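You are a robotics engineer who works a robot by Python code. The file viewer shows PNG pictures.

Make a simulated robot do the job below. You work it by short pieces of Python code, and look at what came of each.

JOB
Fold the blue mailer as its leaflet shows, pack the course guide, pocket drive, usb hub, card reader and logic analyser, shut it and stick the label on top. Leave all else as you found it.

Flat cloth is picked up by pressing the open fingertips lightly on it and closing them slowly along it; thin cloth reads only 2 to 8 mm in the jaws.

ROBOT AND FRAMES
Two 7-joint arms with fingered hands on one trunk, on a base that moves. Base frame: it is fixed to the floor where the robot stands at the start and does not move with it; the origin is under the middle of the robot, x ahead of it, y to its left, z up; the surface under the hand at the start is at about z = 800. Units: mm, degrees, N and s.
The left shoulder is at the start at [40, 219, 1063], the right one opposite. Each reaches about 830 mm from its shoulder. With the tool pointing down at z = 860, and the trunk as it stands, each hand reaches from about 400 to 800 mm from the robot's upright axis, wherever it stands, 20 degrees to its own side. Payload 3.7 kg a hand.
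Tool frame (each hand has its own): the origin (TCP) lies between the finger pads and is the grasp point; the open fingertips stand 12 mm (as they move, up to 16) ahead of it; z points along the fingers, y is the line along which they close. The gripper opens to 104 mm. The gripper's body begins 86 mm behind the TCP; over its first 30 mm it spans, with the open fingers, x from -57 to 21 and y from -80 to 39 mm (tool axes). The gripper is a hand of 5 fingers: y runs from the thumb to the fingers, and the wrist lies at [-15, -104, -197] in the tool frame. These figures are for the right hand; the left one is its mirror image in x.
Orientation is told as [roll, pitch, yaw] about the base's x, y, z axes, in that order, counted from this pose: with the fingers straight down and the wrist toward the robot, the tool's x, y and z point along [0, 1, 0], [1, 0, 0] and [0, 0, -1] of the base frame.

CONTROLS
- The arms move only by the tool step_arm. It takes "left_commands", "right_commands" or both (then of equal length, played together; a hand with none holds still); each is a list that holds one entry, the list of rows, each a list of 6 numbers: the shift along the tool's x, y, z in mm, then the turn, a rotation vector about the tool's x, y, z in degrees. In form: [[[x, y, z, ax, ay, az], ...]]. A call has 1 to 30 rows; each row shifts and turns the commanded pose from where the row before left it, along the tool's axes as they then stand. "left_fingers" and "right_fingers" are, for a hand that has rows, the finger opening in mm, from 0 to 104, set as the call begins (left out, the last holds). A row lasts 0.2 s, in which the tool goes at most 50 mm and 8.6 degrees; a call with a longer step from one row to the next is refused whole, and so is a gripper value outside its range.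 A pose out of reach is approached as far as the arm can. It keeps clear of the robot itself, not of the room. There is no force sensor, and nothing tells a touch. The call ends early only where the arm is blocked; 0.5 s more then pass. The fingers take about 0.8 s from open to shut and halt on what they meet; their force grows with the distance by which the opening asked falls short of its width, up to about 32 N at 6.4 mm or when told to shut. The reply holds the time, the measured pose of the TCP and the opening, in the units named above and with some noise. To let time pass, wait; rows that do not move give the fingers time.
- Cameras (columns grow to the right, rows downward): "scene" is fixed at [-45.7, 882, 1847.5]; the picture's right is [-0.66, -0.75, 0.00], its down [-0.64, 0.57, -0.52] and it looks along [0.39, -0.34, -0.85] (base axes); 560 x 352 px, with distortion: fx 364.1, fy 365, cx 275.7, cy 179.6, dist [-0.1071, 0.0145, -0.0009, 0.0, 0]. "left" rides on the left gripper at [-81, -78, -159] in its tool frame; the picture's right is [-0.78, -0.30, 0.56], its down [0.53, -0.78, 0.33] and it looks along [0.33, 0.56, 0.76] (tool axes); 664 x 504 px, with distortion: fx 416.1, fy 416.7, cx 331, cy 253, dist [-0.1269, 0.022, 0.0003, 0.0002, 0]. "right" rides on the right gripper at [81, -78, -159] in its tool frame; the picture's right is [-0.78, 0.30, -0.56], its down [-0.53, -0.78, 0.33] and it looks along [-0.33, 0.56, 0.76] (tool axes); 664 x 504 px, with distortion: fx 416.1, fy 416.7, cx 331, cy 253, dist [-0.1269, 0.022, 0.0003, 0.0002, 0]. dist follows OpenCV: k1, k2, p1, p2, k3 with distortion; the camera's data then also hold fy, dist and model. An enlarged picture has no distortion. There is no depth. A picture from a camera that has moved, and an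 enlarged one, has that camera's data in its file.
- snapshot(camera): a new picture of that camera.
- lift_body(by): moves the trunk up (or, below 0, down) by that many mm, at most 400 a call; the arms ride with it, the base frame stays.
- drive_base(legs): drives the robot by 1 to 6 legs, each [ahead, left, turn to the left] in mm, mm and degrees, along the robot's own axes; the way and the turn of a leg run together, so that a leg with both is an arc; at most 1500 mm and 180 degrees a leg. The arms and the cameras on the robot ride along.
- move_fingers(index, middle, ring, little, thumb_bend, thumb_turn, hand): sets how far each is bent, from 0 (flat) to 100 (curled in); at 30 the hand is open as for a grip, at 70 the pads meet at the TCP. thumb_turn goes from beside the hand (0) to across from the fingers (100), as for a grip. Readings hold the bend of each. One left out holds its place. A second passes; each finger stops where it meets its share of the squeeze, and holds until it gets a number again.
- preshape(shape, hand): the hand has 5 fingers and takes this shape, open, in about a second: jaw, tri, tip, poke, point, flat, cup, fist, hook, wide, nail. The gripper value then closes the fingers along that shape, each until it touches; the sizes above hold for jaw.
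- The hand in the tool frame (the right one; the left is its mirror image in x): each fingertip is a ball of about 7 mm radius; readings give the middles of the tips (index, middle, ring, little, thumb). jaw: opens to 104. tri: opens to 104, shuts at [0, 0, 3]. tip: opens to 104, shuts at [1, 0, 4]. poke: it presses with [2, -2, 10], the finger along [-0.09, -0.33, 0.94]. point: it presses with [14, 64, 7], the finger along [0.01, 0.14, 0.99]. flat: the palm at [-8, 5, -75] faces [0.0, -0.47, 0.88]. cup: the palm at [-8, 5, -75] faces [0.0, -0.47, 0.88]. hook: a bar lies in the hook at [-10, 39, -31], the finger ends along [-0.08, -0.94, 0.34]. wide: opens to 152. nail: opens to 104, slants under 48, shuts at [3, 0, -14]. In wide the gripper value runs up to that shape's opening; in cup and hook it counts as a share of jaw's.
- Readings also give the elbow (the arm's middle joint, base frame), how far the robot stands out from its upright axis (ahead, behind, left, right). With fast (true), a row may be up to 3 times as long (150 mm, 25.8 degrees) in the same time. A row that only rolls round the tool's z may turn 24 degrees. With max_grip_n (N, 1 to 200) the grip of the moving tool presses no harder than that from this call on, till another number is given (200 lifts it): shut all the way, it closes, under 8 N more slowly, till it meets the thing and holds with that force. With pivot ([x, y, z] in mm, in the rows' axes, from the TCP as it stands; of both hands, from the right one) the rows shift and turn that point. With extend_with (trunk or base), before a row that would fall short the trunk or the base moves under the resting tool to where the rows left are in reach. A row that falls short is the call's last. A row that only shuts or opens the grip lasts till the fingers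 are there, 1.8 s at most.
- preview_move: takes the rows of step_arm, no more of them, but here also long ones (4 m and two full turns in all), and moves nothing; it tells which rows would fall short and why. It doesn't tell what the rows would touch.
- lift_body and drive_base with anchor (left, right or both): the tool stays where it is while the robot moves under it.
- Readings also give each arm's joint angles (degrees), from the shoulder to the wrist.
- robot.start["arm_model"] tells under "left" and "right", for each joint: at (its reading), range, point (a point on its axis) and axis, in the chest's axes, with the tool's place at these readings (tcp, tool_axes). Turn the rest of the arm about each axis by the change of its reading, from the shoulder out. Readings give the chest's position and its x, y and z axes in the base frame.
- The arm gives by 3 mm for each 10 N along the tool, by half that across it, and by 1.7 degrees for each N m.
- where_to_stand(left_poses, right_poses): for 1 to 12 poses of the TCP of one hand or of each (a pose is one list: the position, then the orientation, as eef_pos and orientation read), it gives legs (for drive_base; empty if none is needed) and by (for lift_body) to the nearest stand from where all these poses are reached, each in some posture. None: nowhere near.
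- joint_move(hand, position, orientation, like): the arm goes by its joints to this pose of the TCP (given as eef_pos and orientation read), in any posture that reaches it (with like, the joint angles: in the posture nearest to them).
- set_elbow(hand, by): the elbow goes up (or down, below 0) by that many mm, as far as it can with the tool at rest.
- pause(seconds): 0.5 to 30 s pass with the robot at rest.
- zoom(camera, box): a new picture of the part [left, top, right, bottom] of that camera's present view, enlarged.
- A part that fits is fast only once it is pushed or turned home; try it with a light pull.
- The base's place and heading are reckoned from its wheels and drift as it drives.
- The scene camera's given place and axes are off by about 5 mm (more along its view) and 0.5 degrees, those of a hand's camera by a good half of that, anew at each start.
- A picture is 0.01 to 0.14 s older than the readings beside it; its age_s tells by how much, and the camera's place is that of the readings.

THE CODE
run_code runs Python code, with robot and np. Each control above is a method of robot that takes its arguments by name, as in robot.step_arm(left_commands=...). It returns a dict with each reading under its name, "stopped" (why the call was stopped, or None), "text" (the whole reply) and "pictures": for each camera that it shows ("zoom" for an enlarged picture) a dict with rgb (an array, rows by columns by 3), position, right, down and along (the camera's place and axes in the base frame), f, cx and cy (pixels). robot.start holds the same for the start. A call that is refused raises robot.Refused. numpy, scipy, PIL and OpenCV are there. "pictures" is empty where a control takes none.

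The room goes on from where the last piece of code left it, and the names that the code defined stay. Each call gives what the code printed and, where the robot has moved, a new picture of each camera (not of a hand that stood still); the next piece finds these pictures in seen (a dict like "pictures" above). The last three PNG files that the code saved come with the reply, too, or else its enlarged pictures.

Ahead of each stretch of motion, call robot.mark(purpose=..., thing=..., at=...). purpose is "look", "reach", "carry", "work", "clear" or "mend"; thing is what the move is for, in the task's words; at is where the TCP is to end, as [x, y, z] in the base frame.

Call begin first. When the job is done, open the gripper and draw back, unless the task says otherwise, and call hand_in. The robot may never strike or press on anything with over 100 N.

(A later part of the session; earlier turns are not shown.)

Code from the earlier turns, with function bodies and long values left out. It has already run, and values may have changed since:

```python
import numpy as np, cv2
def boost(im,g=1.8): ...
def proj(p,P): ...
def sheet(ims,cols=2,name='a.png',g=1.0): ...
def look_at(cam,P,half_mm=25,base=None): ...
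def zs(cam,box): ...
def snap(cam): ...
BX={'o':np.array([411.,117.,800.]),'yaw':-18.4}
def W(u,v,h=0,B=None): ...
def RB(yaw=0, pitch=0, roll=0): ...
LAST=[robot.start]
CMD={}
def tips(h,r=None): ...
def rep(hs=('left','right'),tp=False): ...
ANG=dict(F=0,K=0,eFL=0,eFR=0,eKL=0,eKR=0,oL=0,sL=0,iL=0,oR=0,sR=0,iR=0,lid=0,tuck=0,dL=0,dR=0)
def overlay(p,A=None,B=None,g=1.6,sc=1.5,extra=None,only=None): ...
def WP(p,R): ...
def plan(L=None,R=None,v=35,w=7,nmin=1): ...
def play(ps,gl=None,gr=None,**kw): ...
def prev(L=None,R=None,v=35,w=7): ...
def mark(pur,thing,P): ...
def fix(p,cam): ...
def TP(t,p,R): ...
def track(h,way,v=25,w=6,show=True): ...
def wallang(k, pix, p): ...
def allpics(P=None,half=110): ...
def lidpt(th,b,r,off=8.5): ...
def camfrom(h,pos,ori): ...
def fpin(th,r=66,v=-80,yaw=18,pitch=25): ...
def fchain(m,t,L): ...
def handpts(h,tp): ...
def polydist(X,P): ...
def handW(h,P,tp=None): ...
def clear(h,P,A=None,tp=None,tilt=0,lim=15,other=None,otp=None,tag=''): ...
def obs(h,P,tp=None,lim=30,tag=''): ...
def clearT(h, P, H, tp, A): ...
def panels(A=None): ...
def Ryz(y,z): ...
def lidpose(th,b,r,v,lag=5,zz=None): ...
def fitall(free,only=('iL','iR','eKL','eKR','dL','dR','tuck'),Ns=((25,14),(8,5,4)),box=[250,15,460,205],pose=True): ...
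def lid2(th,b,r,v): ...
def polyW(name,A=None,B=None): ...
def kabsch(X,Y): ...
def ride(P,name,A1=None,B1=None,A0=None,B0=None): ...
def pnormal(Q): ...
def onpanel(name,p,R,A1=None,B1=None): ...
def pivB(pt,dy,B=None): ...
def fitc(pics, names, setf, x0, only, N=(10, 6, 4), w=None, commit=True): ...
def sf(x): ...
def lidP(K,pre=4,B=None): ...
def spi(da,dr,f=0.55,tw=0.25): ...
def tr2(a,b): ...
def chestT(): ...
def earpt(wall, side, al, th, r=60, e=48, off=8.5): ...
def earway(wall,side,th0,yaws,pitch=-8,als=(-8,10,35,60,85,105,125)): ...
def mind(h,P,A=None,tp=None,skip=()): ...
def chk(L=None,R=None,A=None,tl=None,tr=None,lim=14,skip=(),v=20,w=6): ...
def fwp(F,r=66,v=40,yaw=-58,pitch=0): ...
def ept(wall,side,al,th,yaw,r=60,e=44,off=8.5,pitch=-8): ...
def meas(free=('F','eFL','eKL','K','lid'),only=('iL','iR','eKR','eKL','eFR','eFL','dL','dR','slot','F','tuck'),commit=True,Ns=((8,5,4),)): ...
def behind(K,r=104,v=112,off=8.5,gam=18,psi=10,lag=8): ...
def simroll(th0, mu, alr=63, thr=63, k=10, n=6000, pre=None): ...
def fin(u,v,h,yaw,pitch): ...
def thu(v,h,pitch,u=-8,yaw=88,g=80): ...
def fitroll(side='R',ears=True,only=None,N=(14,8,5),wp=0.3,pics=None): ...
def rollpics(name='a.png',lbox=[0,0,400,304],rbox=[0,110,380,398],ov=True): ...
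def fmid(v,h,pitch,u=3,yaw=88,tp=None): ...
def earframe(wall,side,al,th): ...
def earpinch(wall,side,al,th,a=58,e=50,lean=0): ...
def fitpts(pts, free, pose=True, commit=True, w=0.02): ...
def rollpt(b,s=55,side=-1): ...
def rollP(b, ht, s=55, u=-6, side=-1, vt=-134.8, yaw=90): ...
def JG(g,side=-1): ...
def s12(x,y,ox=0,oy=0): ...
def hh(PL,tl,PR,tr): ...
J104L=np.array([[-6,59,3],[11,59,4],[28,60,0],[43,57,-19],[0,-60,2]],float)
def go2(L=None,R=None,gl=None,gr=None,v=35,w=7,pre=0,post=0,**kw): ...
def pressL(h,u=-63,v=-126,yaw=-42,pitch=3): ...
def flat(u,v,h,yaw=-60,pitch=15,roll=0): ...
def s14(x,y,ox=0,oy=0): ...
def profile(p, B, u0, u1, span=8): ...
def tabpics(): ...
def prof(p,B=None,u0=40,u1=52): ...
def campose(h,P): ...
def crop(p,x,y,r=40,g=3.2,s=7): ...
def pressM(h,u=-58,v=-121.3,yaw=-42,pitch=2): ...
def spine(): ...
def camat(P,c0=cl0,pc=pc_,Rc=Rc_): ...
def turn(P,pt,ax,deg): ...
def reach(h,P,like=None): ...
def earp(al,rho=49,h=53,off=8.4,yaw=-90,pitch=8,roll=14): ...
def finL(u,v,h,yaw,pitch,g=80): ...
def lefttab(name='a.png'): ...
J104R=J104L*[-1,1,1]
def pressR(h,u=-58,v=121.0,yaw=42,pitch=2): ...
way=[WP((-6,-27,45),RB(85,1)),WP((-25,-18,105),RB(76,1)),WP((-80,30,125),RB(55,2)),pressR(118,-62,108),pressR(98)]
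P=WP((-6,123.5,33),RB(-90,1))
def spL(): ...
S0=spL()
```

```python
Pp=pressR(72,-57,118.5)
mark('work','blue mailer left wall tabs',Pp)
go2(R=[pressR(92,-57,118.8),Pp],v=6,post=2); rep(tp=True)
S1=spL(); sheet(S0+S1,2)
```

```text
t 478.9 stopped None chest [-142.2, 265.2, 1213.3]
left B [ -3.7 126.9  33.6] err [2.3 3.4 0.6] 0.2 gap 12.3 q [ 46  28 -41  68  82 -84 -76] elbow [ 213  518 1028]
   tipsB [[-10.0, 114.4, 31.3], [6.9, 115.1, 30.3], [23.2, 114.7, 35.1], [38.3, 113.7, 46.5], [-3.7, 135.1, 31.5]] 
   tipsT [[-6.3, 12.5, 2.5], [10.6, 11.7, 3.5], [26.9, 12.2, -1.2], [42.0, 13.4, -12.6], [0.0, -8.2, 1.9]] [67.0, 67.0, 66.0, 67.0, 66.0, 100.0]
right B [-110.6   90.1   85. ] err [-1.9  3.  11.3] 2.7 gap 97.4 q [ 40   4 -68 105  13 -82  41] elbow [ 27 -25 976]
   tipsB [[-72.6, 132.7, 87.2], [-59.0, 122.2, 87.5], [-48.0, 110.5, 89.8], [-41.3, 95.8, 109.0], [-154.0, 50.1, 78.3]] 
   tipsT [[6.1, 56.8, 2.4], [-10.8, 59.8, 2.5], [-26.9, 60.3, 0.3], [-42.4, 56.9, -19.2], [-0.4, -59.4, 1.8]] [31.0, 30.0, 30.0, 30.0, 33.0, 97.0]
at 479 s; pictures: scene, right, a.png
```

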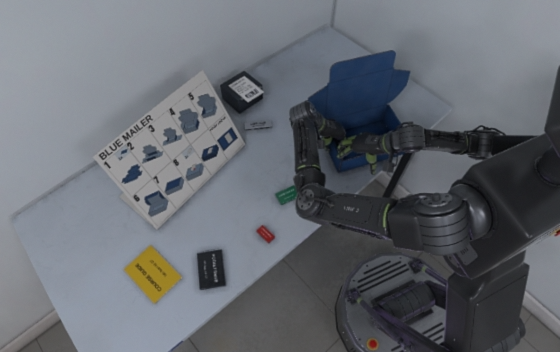

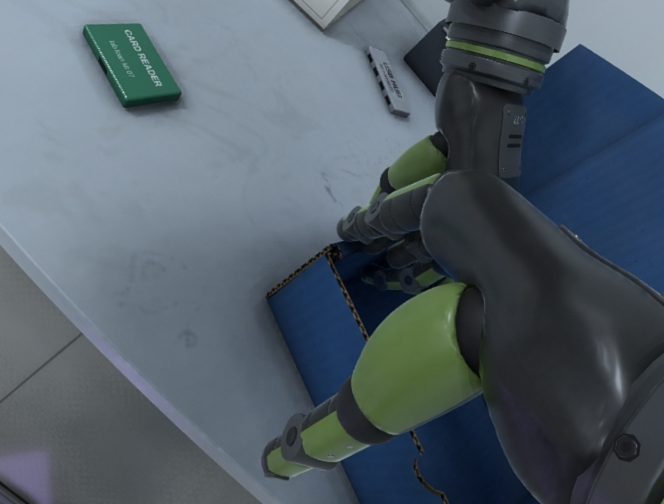

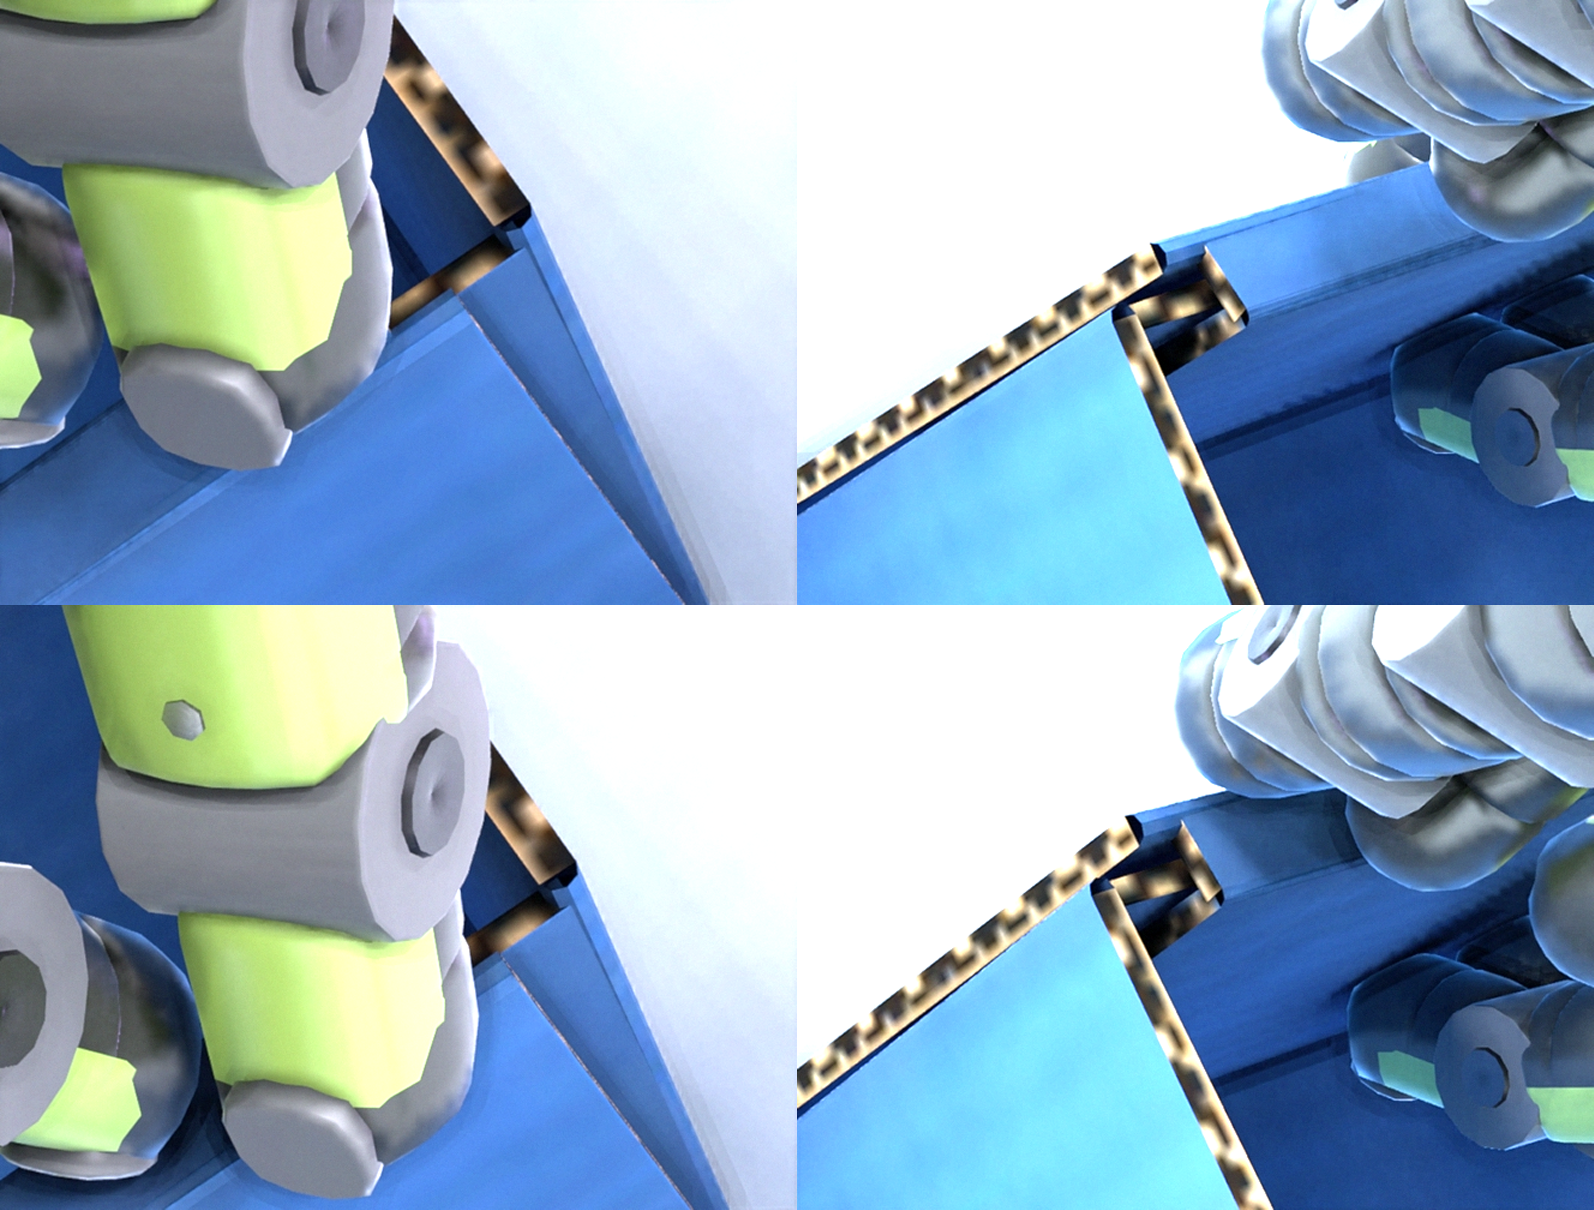

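```python
ANG.update(sL=84,iL=96,sR=82,iR=98,eFL=90,eKL=90,eFR=90,eKR=90)
def top(side,h,v=120,u=0): return TP((2.5*side,58.6,3.6),(u,side*v,h),RB(-90*side,1))
wayR=[pressR(112,-60,116),WP((-100,20,128),RB(56,2)),WP((-50,-110,125),RB(78,1)),top(-1,112,117),top(-1,97,118.5)]
wayL=[WP((-5,124.5,40),RB(-90,1)),WP((-4,126,75),RB(-90,1)),WP((-3,135,108),RB(-90,1)),top(1,110,116),top(1,97,119.5)]
# right hand leaves first; left opens and follows
psR=plan(R=wayR,v=34)['right']; psL=plan(L=wayL,v=26)['left']; n=max(len(psR),len(psL)+4)
psL=[CMD['left']]*(n-len(psL))+list(psL); psR=list(psR)+[psR[-1]]*(n-len(psR))
print(n,[hh(a,J104L,b_,J104R)[0] for a,b_ in zip(psL,psR)])
track('right',wayR); track('left',wayL)
for P in wayL: clear('left',P,None,J104L,lim=10)
```

```text
11 [9, 17, 29, 45, 61, 77, 90, 111, 135, 183, 212]
right max err 0.0 end q [57, 45, -64, 92, 95, -65, -48] elbow [-49.0, -223.0, 1093.0] min y elbow/wrist -226 -128 min z elbow 998
left max err 0.0 end q [60, 40, -58, 69, 102, -82, -76] elbow [237.0, 567.0, 1096.0] min y elbow/wrist 529 342 min z elbow 1042
 left [-5, 124, 40] 
 left [-4, 126, 75] 
 left [-3, 135, 108] 
 left [-2, 175, 113] 
 left [-2, 178, 100] oL:middletip 9; iL:middletip 7
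at 479 s; pictures: none, as the robot has not moved
```

```python
def top(side,h,v=120,u=0): return TP((2.5*side,58.6,3.6),(u,side*v,h),RB(-90 if side>0 else 84,1))
wayR=[pressR(112,-60,116),WP((-100,20,128),RB(56,2)),WP((-50,-110,125),RB(75,1)),top(-1,112,117),top(-1,97,118.5)]
psR=plan(R=wayR,v=34)['right']; psL=plan(L=wayL,v=26)['left']; n=max(len(psR),len(psL)+4)
psL=[CMD['left']]*(n-len(psL))+list(psL); psR=list(psR)+[psR[-1]]*(n-len(psR))
mark('reach','blue mailer wall tops',wayR[-1])
play({'left':psL,'right':psR},104,None,max_grip_n=200); rep(tp=True)
def both():
    pl=snap('left'); pr=snap('right'); out=[]
    for c,p,sd in(('left',pl,-1),('right',pr,1)):
        for u in(-43,43):
            z=look_at(c,W(u,sd*118,3),18,p); out.append(z)
    return pl,pr,out
pl,pr,Z0=both()
sheet([overlay(pl,g=2.2,sc=1.2),overlay(pr,g=2.4,sc=1.2)]+[overlay(z,g=3,sc=1.2,only=['none']) for z in(Z0[0],Z0[2])],2)
```

```text
t 482.3 stopped None chest [-137.9, 262.7, 1214.4]
left B [-1.000e-01  1.799e+02  9.680e+01] err [ 2.4  1.7 -2.8] 0.2 gap 96.0 q [ 51  34 -38  70  87 -92 -76] elbow [ 227  547 1056]
   tipsB [[-6.5, 120.7, 94.5], [10.9, 121.0, 93.9], [28.0, 120.5, 97.6], [43.1, 123.9, 115.4], [0.6, 240.2, 94.6]] 
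   tipsT [[-6.2, 59.2, 3.4], [11.2, 58.8, 4.0], [28.3, 59.3, 0.3], [43.4, 56.2, -17.5], [0.5, -60.3, 1.0]] [30.0, 31.0, 30.0, 31.0, 34.0, 97.0]
right B [ -11.  -175.8  100.4] err [-2.3  0.8  0.8] 0.3 gap 98.0 q [ 45  43 -48  98  83 -71 -39] elbow [ -67 -205 1053]
   tipsB [[-10.8, -118.6, 98.9], [6.5, -119.0, 97.0], [22.4, -118.8, 101.1], [37.4, -124.2, 120.6], [-17.1, -234.8, 97.7]] 
   tipsT [[6.1, 56.8, 2.4], [-11.1, 58.3, 4.3], [-26.9, 60.3, 0.3], [-42.4, 56.9, -19.2], [-0.4, -59.4, 1.8]] [31.0, 30.0, 30.0, 30.0, 33.0, 97.0]
at 484 s; pictures: scene, right, left, a.png
```

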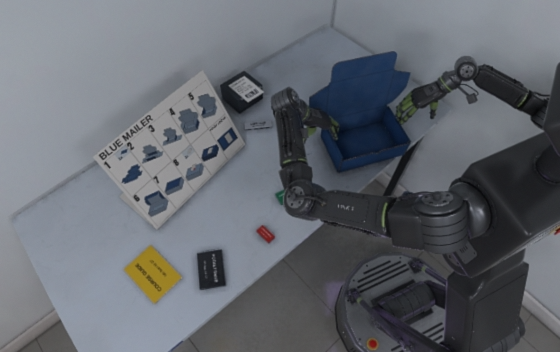

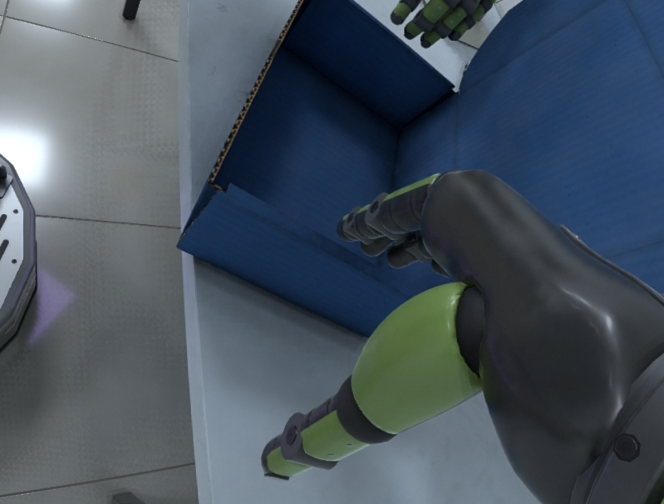

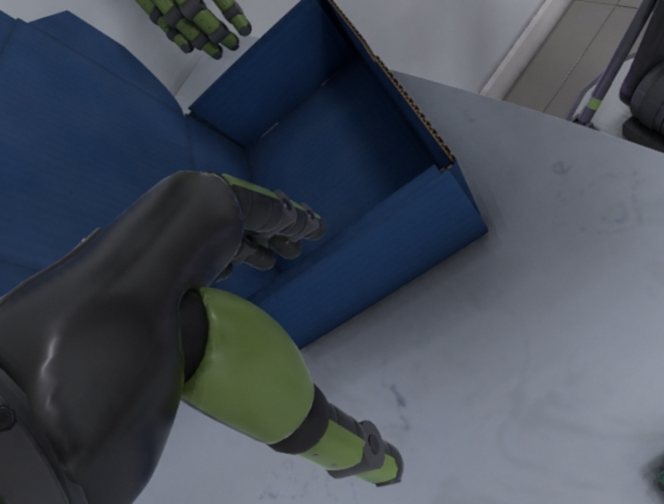

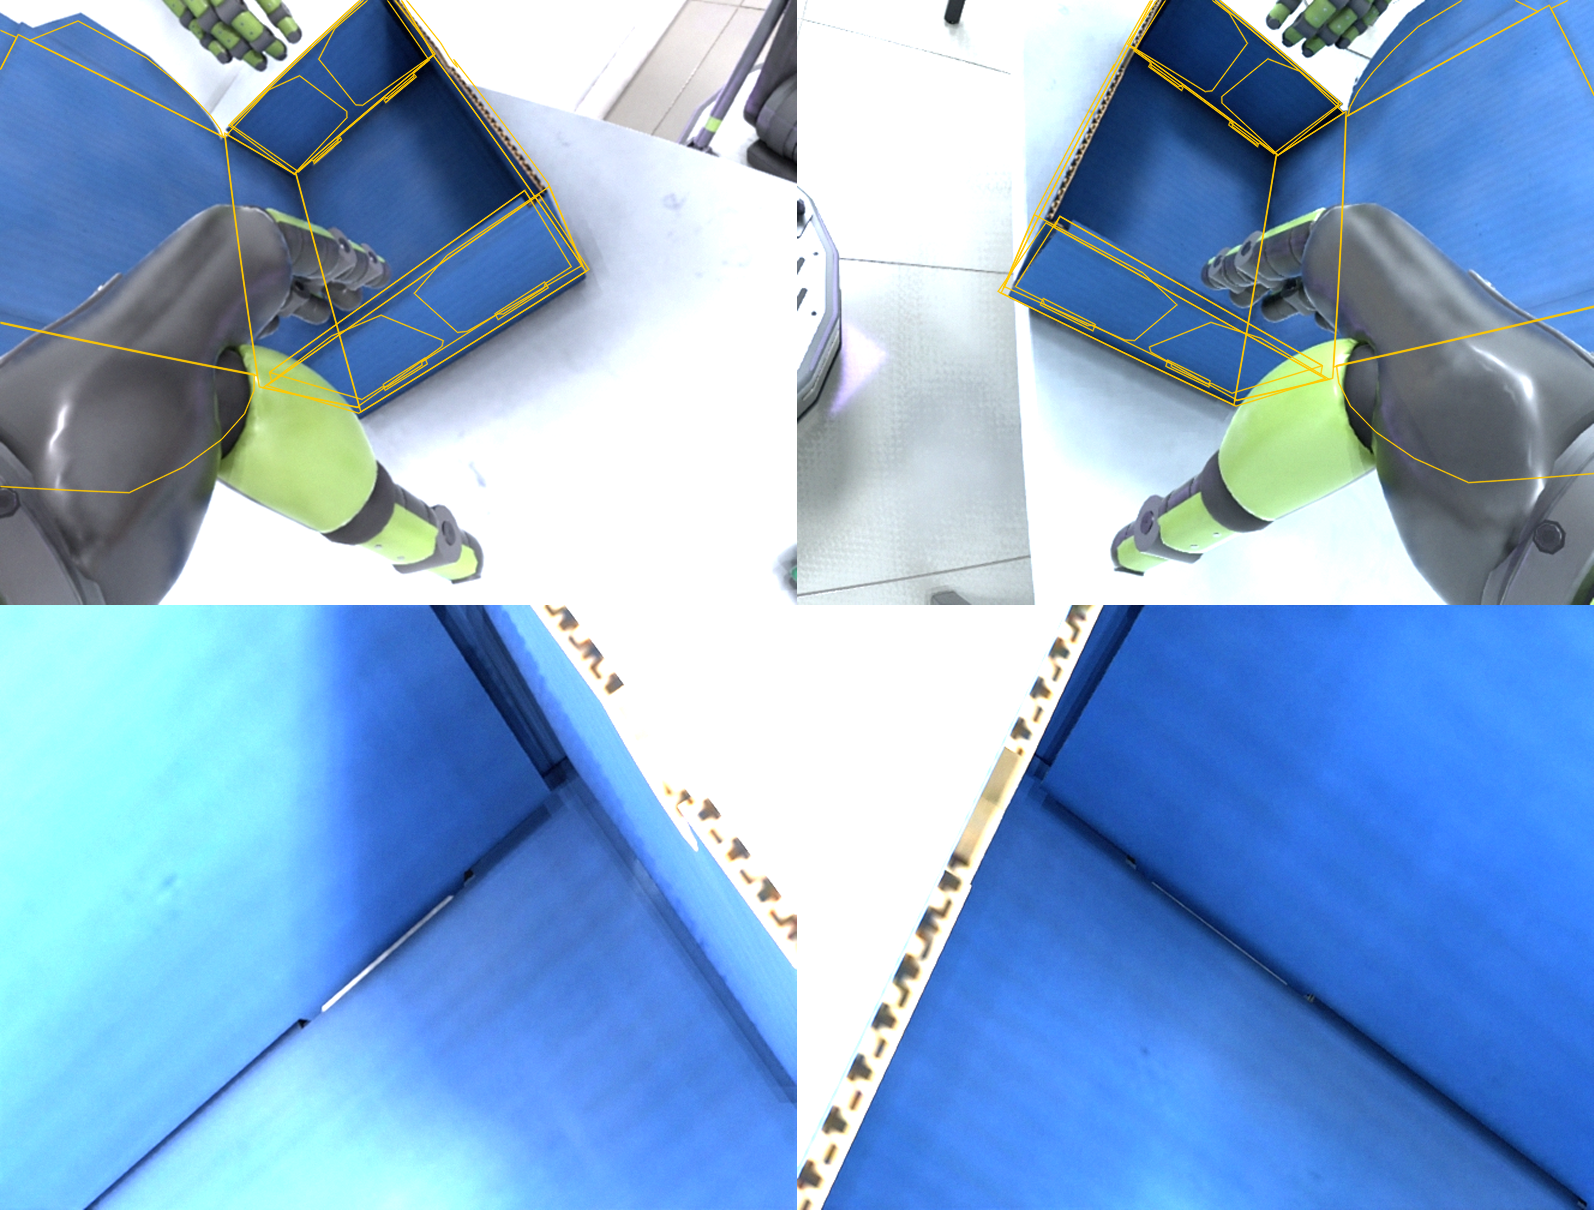

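```python
zr=look_at('right',W(-55,-120,85),32,pr); zl=look_at('left',W(-55,120,85),32,pl); zr2=look_at('left',W(40,-120,88),40,pl)
def under(h): return [np.r_[t[:2],801.7+82.3] for t in tips(h)[:2]]+list(tips(h)[:2])
sheet([overlay(zl,g=2.4,sc=1.2,only=['sL'],extra=under('left')),overlay(zr,g=2.6,sc=1.2,only=['sR'],extra=under('right')),overlay(zr2,g=2.4,sc=1.2,only=['sR'],extra=under('right'))],2)
```

```text
at 487 s; pictures: a.png
```

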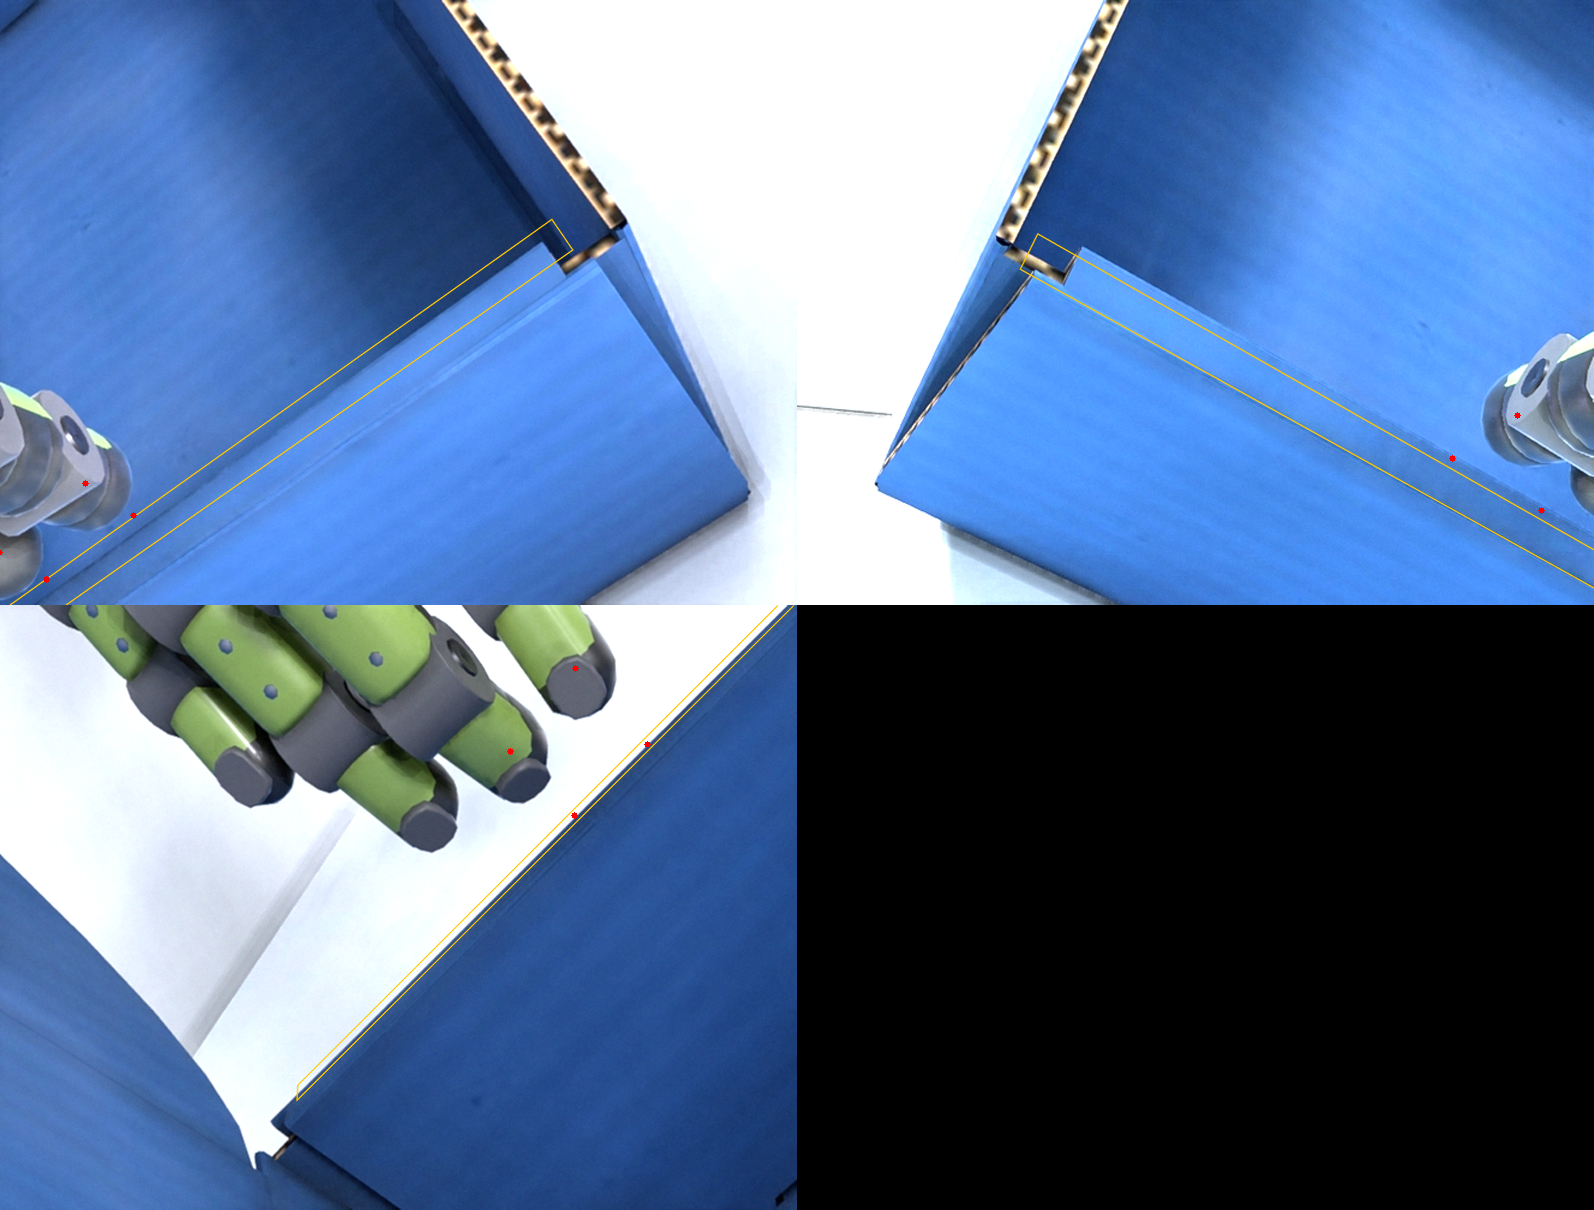

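```python
mark('work','blue mailer tabs',top(-1,71,120.7,3))
go2(L=[top(1,93,122),top(1,73,122)],R=[top(-1,92,120.7,2),top(-1,71,120.7,2)],v=5,post=2); rep(tp=True)
pl,pr,Z1=both()
sheet([overlay(z,g=2.6,sc=0.6,only=['none']) for z in Z0+Z1],4)
def tabcrop(z,u,sd,g=2.8):
    c=proj(z,W(u,sd*118,3))[0].astype(int); x=int(np.clip(c[0]-110,0,444)); y=int(np.clip(c[1]-100,0,304)); return cv2.resize(boost(z['rgb'],g)[y:y+200,x:x+220],None,fx=1.8,fy=1.8,interpolation=cv2.INTER_CUBIC)
TT=[(-43,-1),(43,-1),(-43,1),(43,1)]
sheet([tabcrop(z,*t) for z,t in zip(Z0+Z1,TT+TT)],4)
```

```text
t 488.6 stopped None chest [-143.2, 264.6, 1213.9]
left B [  0.4 181.7  86. ] err [ 2.9  1.1 10.4] 2.1 gap 95.3 q [ 50  33 -37  67  88 -90 -79] elbow [ 223  544 1050]
   tipsB [[-6.2, 124.0, 85.2], [11.8, 122.8, 85.2], [28.8, 122.6, 89.1], [43.7, 126.6, 107.0], [0.8, 241.9, 82.0]] 
   tipsT [[-6.8, 57.6, 3.6], [11.2, 58.8, 4.0], [28.3, 59.3, 0.3], [43.4, 56.2, -17.5], [0.5, -60.3, 1.0]] [31.0, 30.0, 30.0, 31.0, 34.0, 97.0]
right B [  -8.  -177.7   86.8] err [-1.3  1.1 13.2] 2.7 gap 102.5 q [ 42  43 -47  96  84 -67 -43] elbow [ -72 -206 1047]
   tipsB [[-7.8, -120.5, 87.8], [9.4, -119.7, 87.7], [25.3, -120.8, 90.7], [39.8, -127.0, 110.2], [-13.9, -236.6, 81.4]] 
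   tipsT [[6.1, 56.8, 2.4], [-11.0, 59.5, 2.9], [-26.9, 60.3, 0.3], [-42.4, 56.9, -19.2], [-0.4, -59.4, 1.8]] [31.0, 31.0, 30.0, 30.0, 30.0, 97.0]
at 490 s; pictures: scene, right, left, a.png
```

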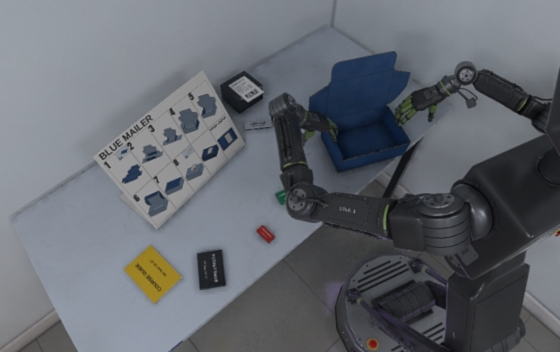

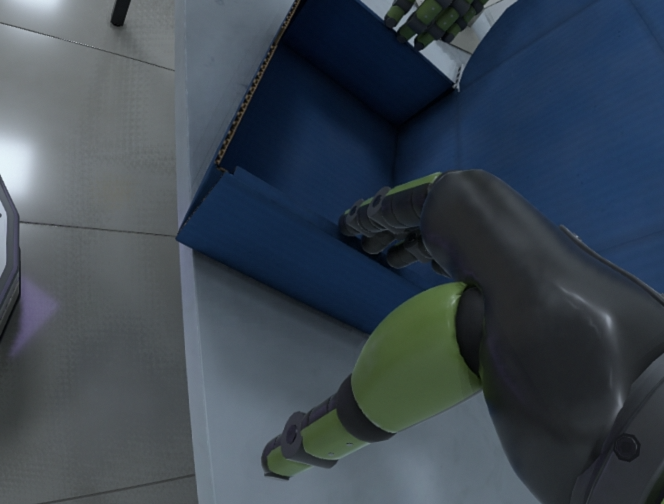

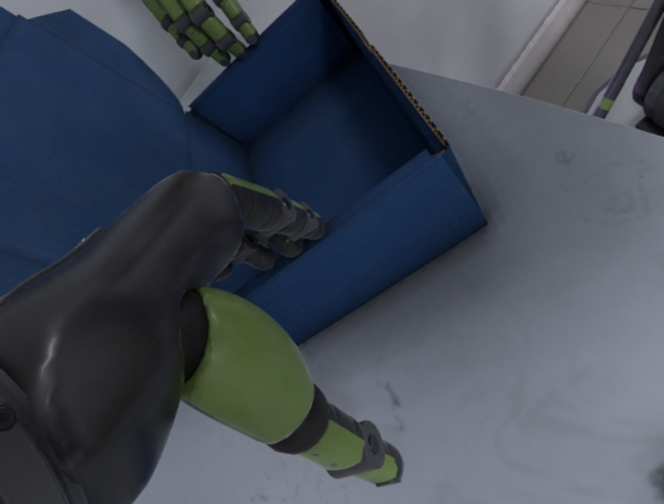

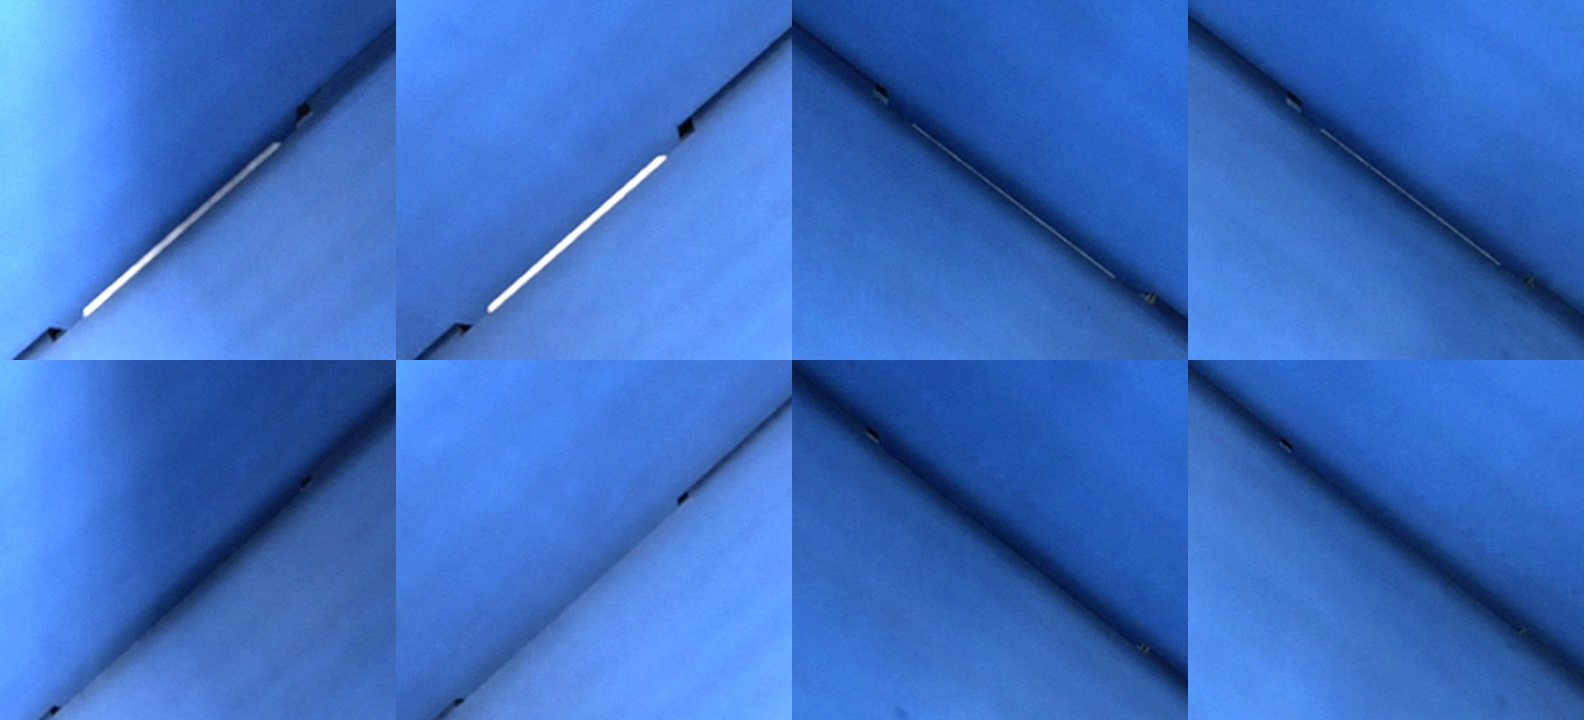

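```python
GL=WP((0,124.5,60),RB(-90,1)); GR=WP((-3,-121,60),RB(88,1))
wl=[top(1,97,121),WP((0,150,102),RB(-90,1)),WP((0,130,85),RB(-90,1)),GL]; wr=[top(-1,97,120,2),WP((-4,-148,102),RB(86,1)),WP((-3,-127,85),RB(88,1)),GR]
mark('reach','blue mailer',GL)
go2(L=wl,R=wr,v=22); rep(tp=True)
pl,pr,Z2=both()
sheet([tabcrop(z,*t) for z,t in zip(Z1+Z2,TT+TT)],4)
```

```text
t 492.3 stopped None chest [-138.7, 263.4, 1214.9]
left B [  1.5 125.9  58.5] err [ 1.5  1.4 -1.5] 0.2 gap 95.2 q [ 48  28 -40  70  83 -87 -73] elbow [ 220  521 1032]
   tipsB [[-5.4, 68.3, 55.8], [12.4, 66.4, 55.6], [29.7, 66.6, 59.0], [44.4, 70.5, 79.1], [2.1, 186.2, 56.6]] 
   tipsT [[-6.8, 57.6, 3.6], [11.0, 59.4, 3.8], [28.3, 59.3, 0.3], [42.9, 55.7, -19.9], [0.5, -60.3, 1.0]] [32.0, 30.0, 30.0, 31.0, 34.0, 97.0]
right B [  -4.1 -121.    60.5] err [-1.1 -0.   0.5] 0.2 gap 102.6 q [ 45  33 -52  90  78 -69 -43] elbow [ -29 -170 1031]
   tipsB [[-8.2, -62.1, 57.9], [10.2, -62.1, 57.8], [25.0, -61.8, 61.1], [40.4, -66.1, 80.6], [-6.0, -180.4, 57.8]] 
   tipsT [[6.3, 58.7, 3.5], [-12.1, 59.4, 3.6], [-26.9, 60.3, 0.3], [-42.4, 56.9, -19.2], [-0.4, -59.4, 1.8]] [30.0, 30.0, 30.0, 30.0, 30.0, 97.0]
at 494 s; pictures: scene, right, left, a.png
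```

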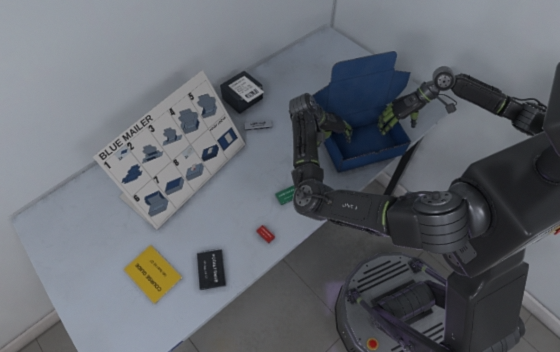

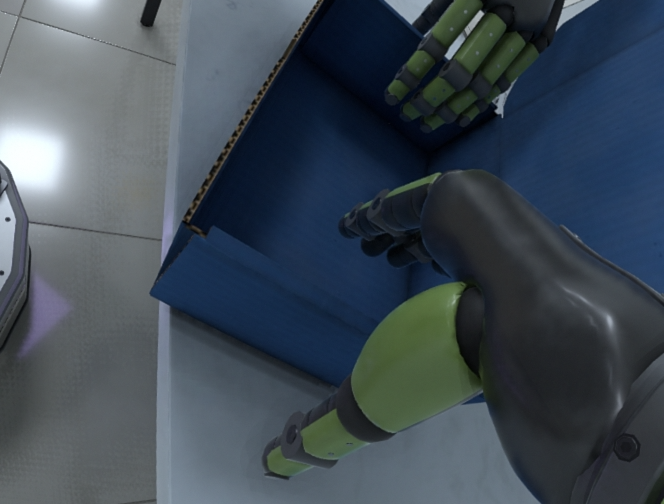

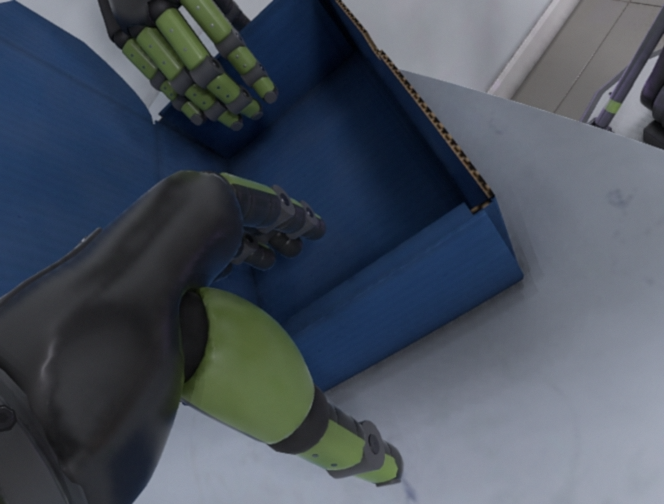

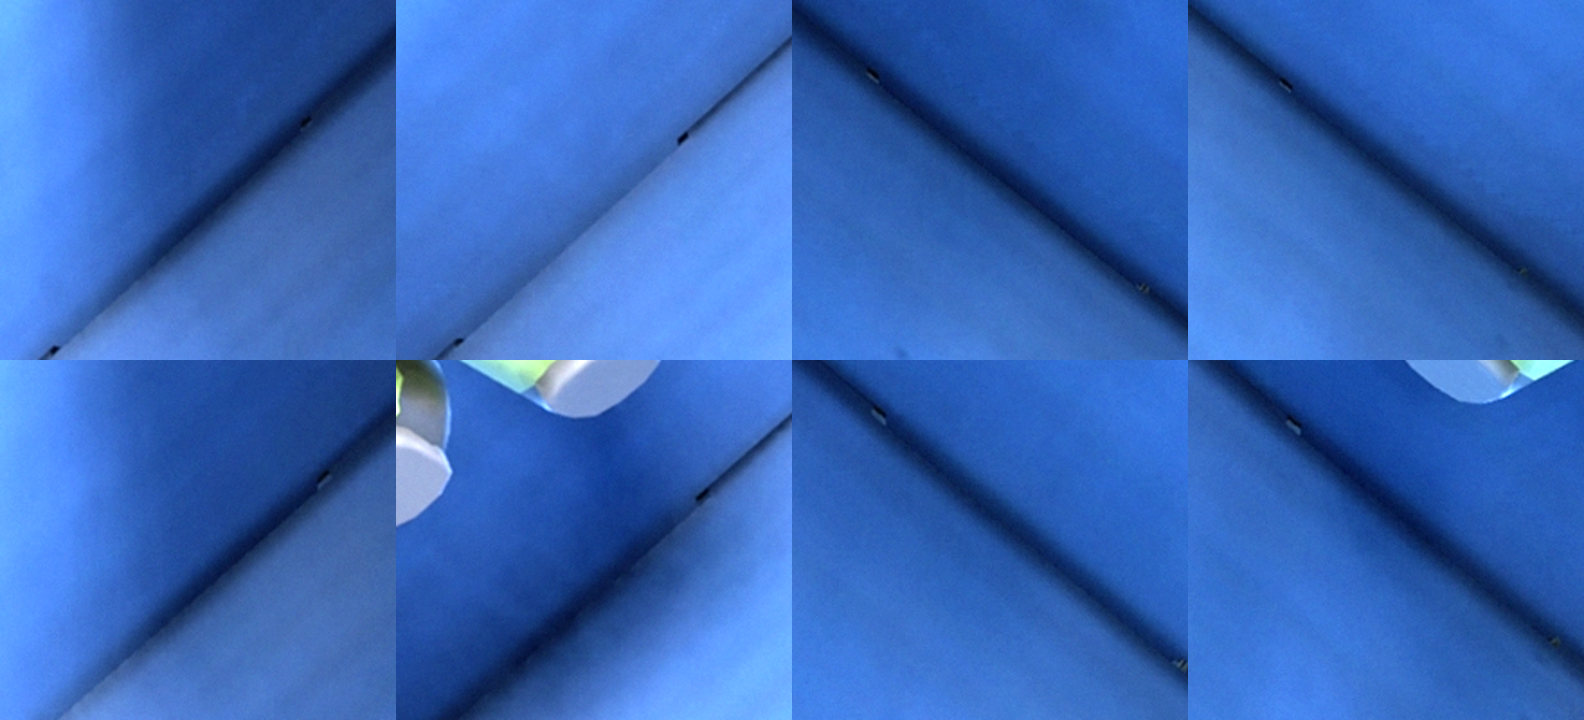

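```python
ANG.update(sL=90,iL=90,sR=90,iR=90,F=86,K=86)
d=np.array([55,5,0.])
mark('carry','blue mailer',GL[0]+d)
go2(L=[GL],R=[GR],gl=0,gr=0,post=5,max_grip_n=10); print(LAST[0]['left_finger_gap'],LAST[0]['right_finger_gap'])
go2(L=[(GL[0]+d,GL[1])],R=[(GR[0]+d,GR[1])],v=12); BX['o']=BX['o']+d; rep(tp=True)
a=zs('scene',[110,230,235,308]); c=zs('scene',[225,170,318,250]); e_=zs('scene',[205,60,298,140]); b=zs('scene',[270,40,430,180])
sheet([overlay(a,g=1.7,sc=1.4,only=['none']),overlay(c,g=1.7,sc=1.4,only=['none']),overlay(e_,g=1.7,sc=1.4,only=['none']),overlay(b,g=2.2,sc=1.4)],2)
```

```text
11.8 7.0
t 501.4 stopped None chest [-138.7, 263.4, 1214.4]
left B [  1.4 125.6  58.8] err [ 1.4  1.1 -1.2] 0.2 gap 11.6 q [ 56  22 -41  49  83 -88 -85] elbow [ 245  485 1063]
   tipsB [[-4.5, 117.9, 54.5], [13.1, 117.7, 54.7], [29.6, 117.2, 59.1], [43.6, 81.9, 71.6], [1.5, 136.9, 57.3]] 
   tipsT [[-5.9, 7.7, 4.5], [11.7, 7.8, 4.2], [28.2, 8.3, -0.2], [42.3, 43.8, -12.0], [0.0, -11.3, 1.3]] [70.0, 69.0, 69.0, 44.0, 62.0, 100.0]
right B [  -5.9 -120.5   59.9] err [-2.9  0.5 -0.1] 0.3 gap 7.0 q [ 51  25 -52  75  79 -70 -49] elbow [  15 -143 1040]
   tipsB [[-10.3, -109.8, 56.0], [5.2, -110.8, 56.2], [22.2, -110.4, 60.3], [37.4, -111.3, 72.0], [-6.8, -130.7, 57.2]] 
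   tipsT [[4.7, 10.5, 4.1], [-10.8, 10.0, 3.9], [-27.8, 11.0, -0.2], [-43.0, 10.7, -11.9], [0.6, -10.2, 2.5]] [69.0, 67.0, 67.0, 69.0, 67.0, 100.0]
at 501 s; pictures: scene, right, left, a.png
```

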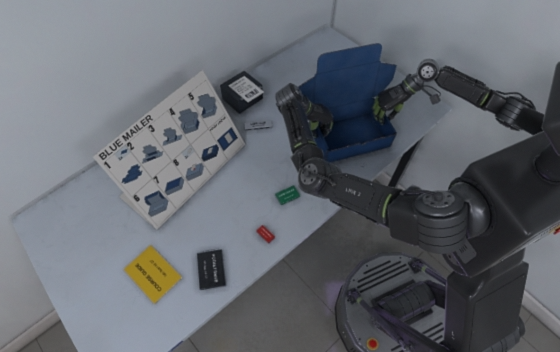

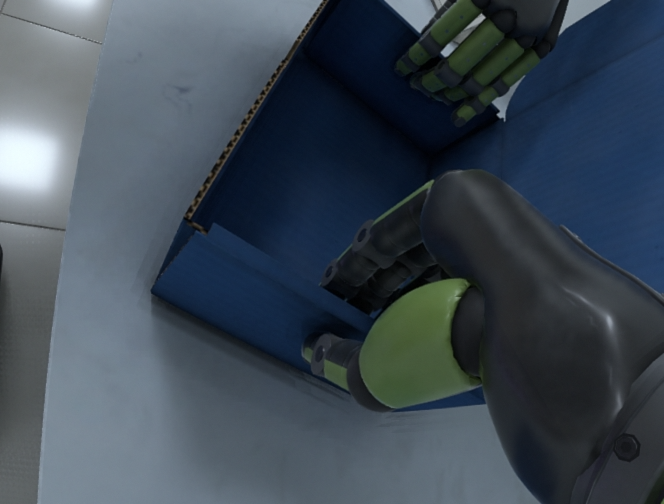

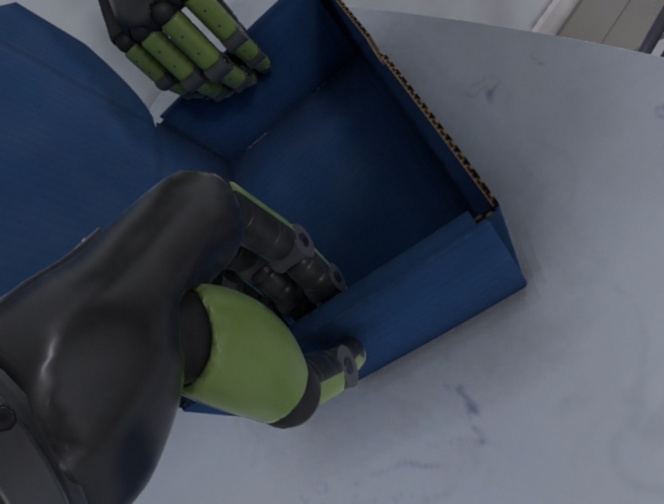

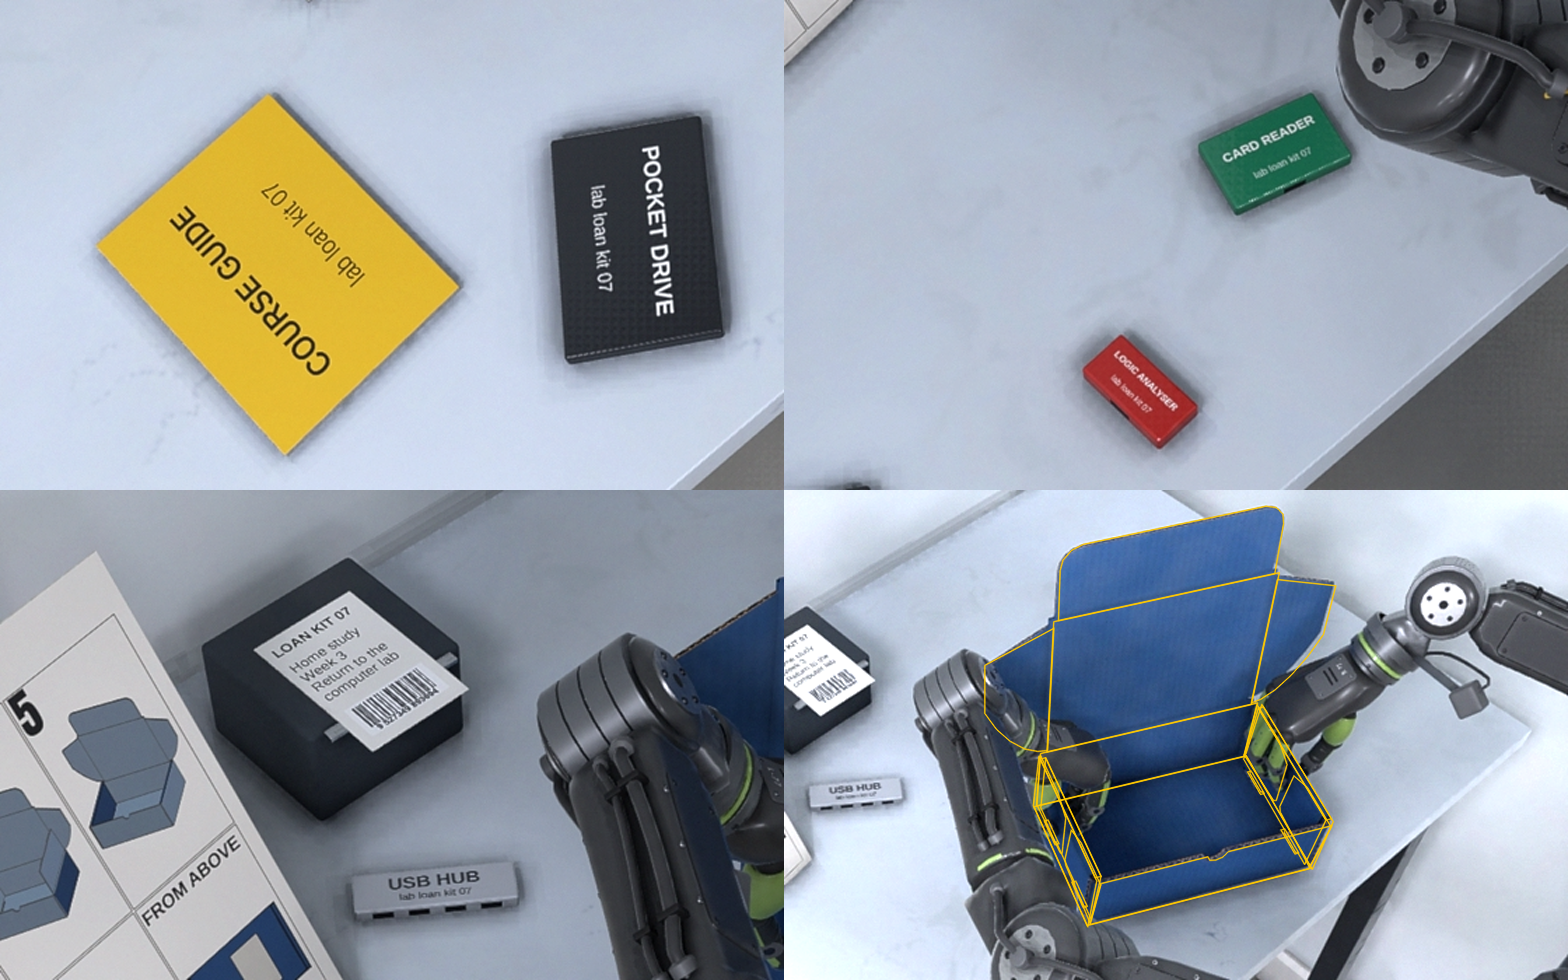

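```python
pl,pr,Z3=both()
sheet([tabcrop(z,*t) for z,t in zip(Z2+Z3,TT+TT)],4)
```

```text
at 501 s; pictures: a.png
```

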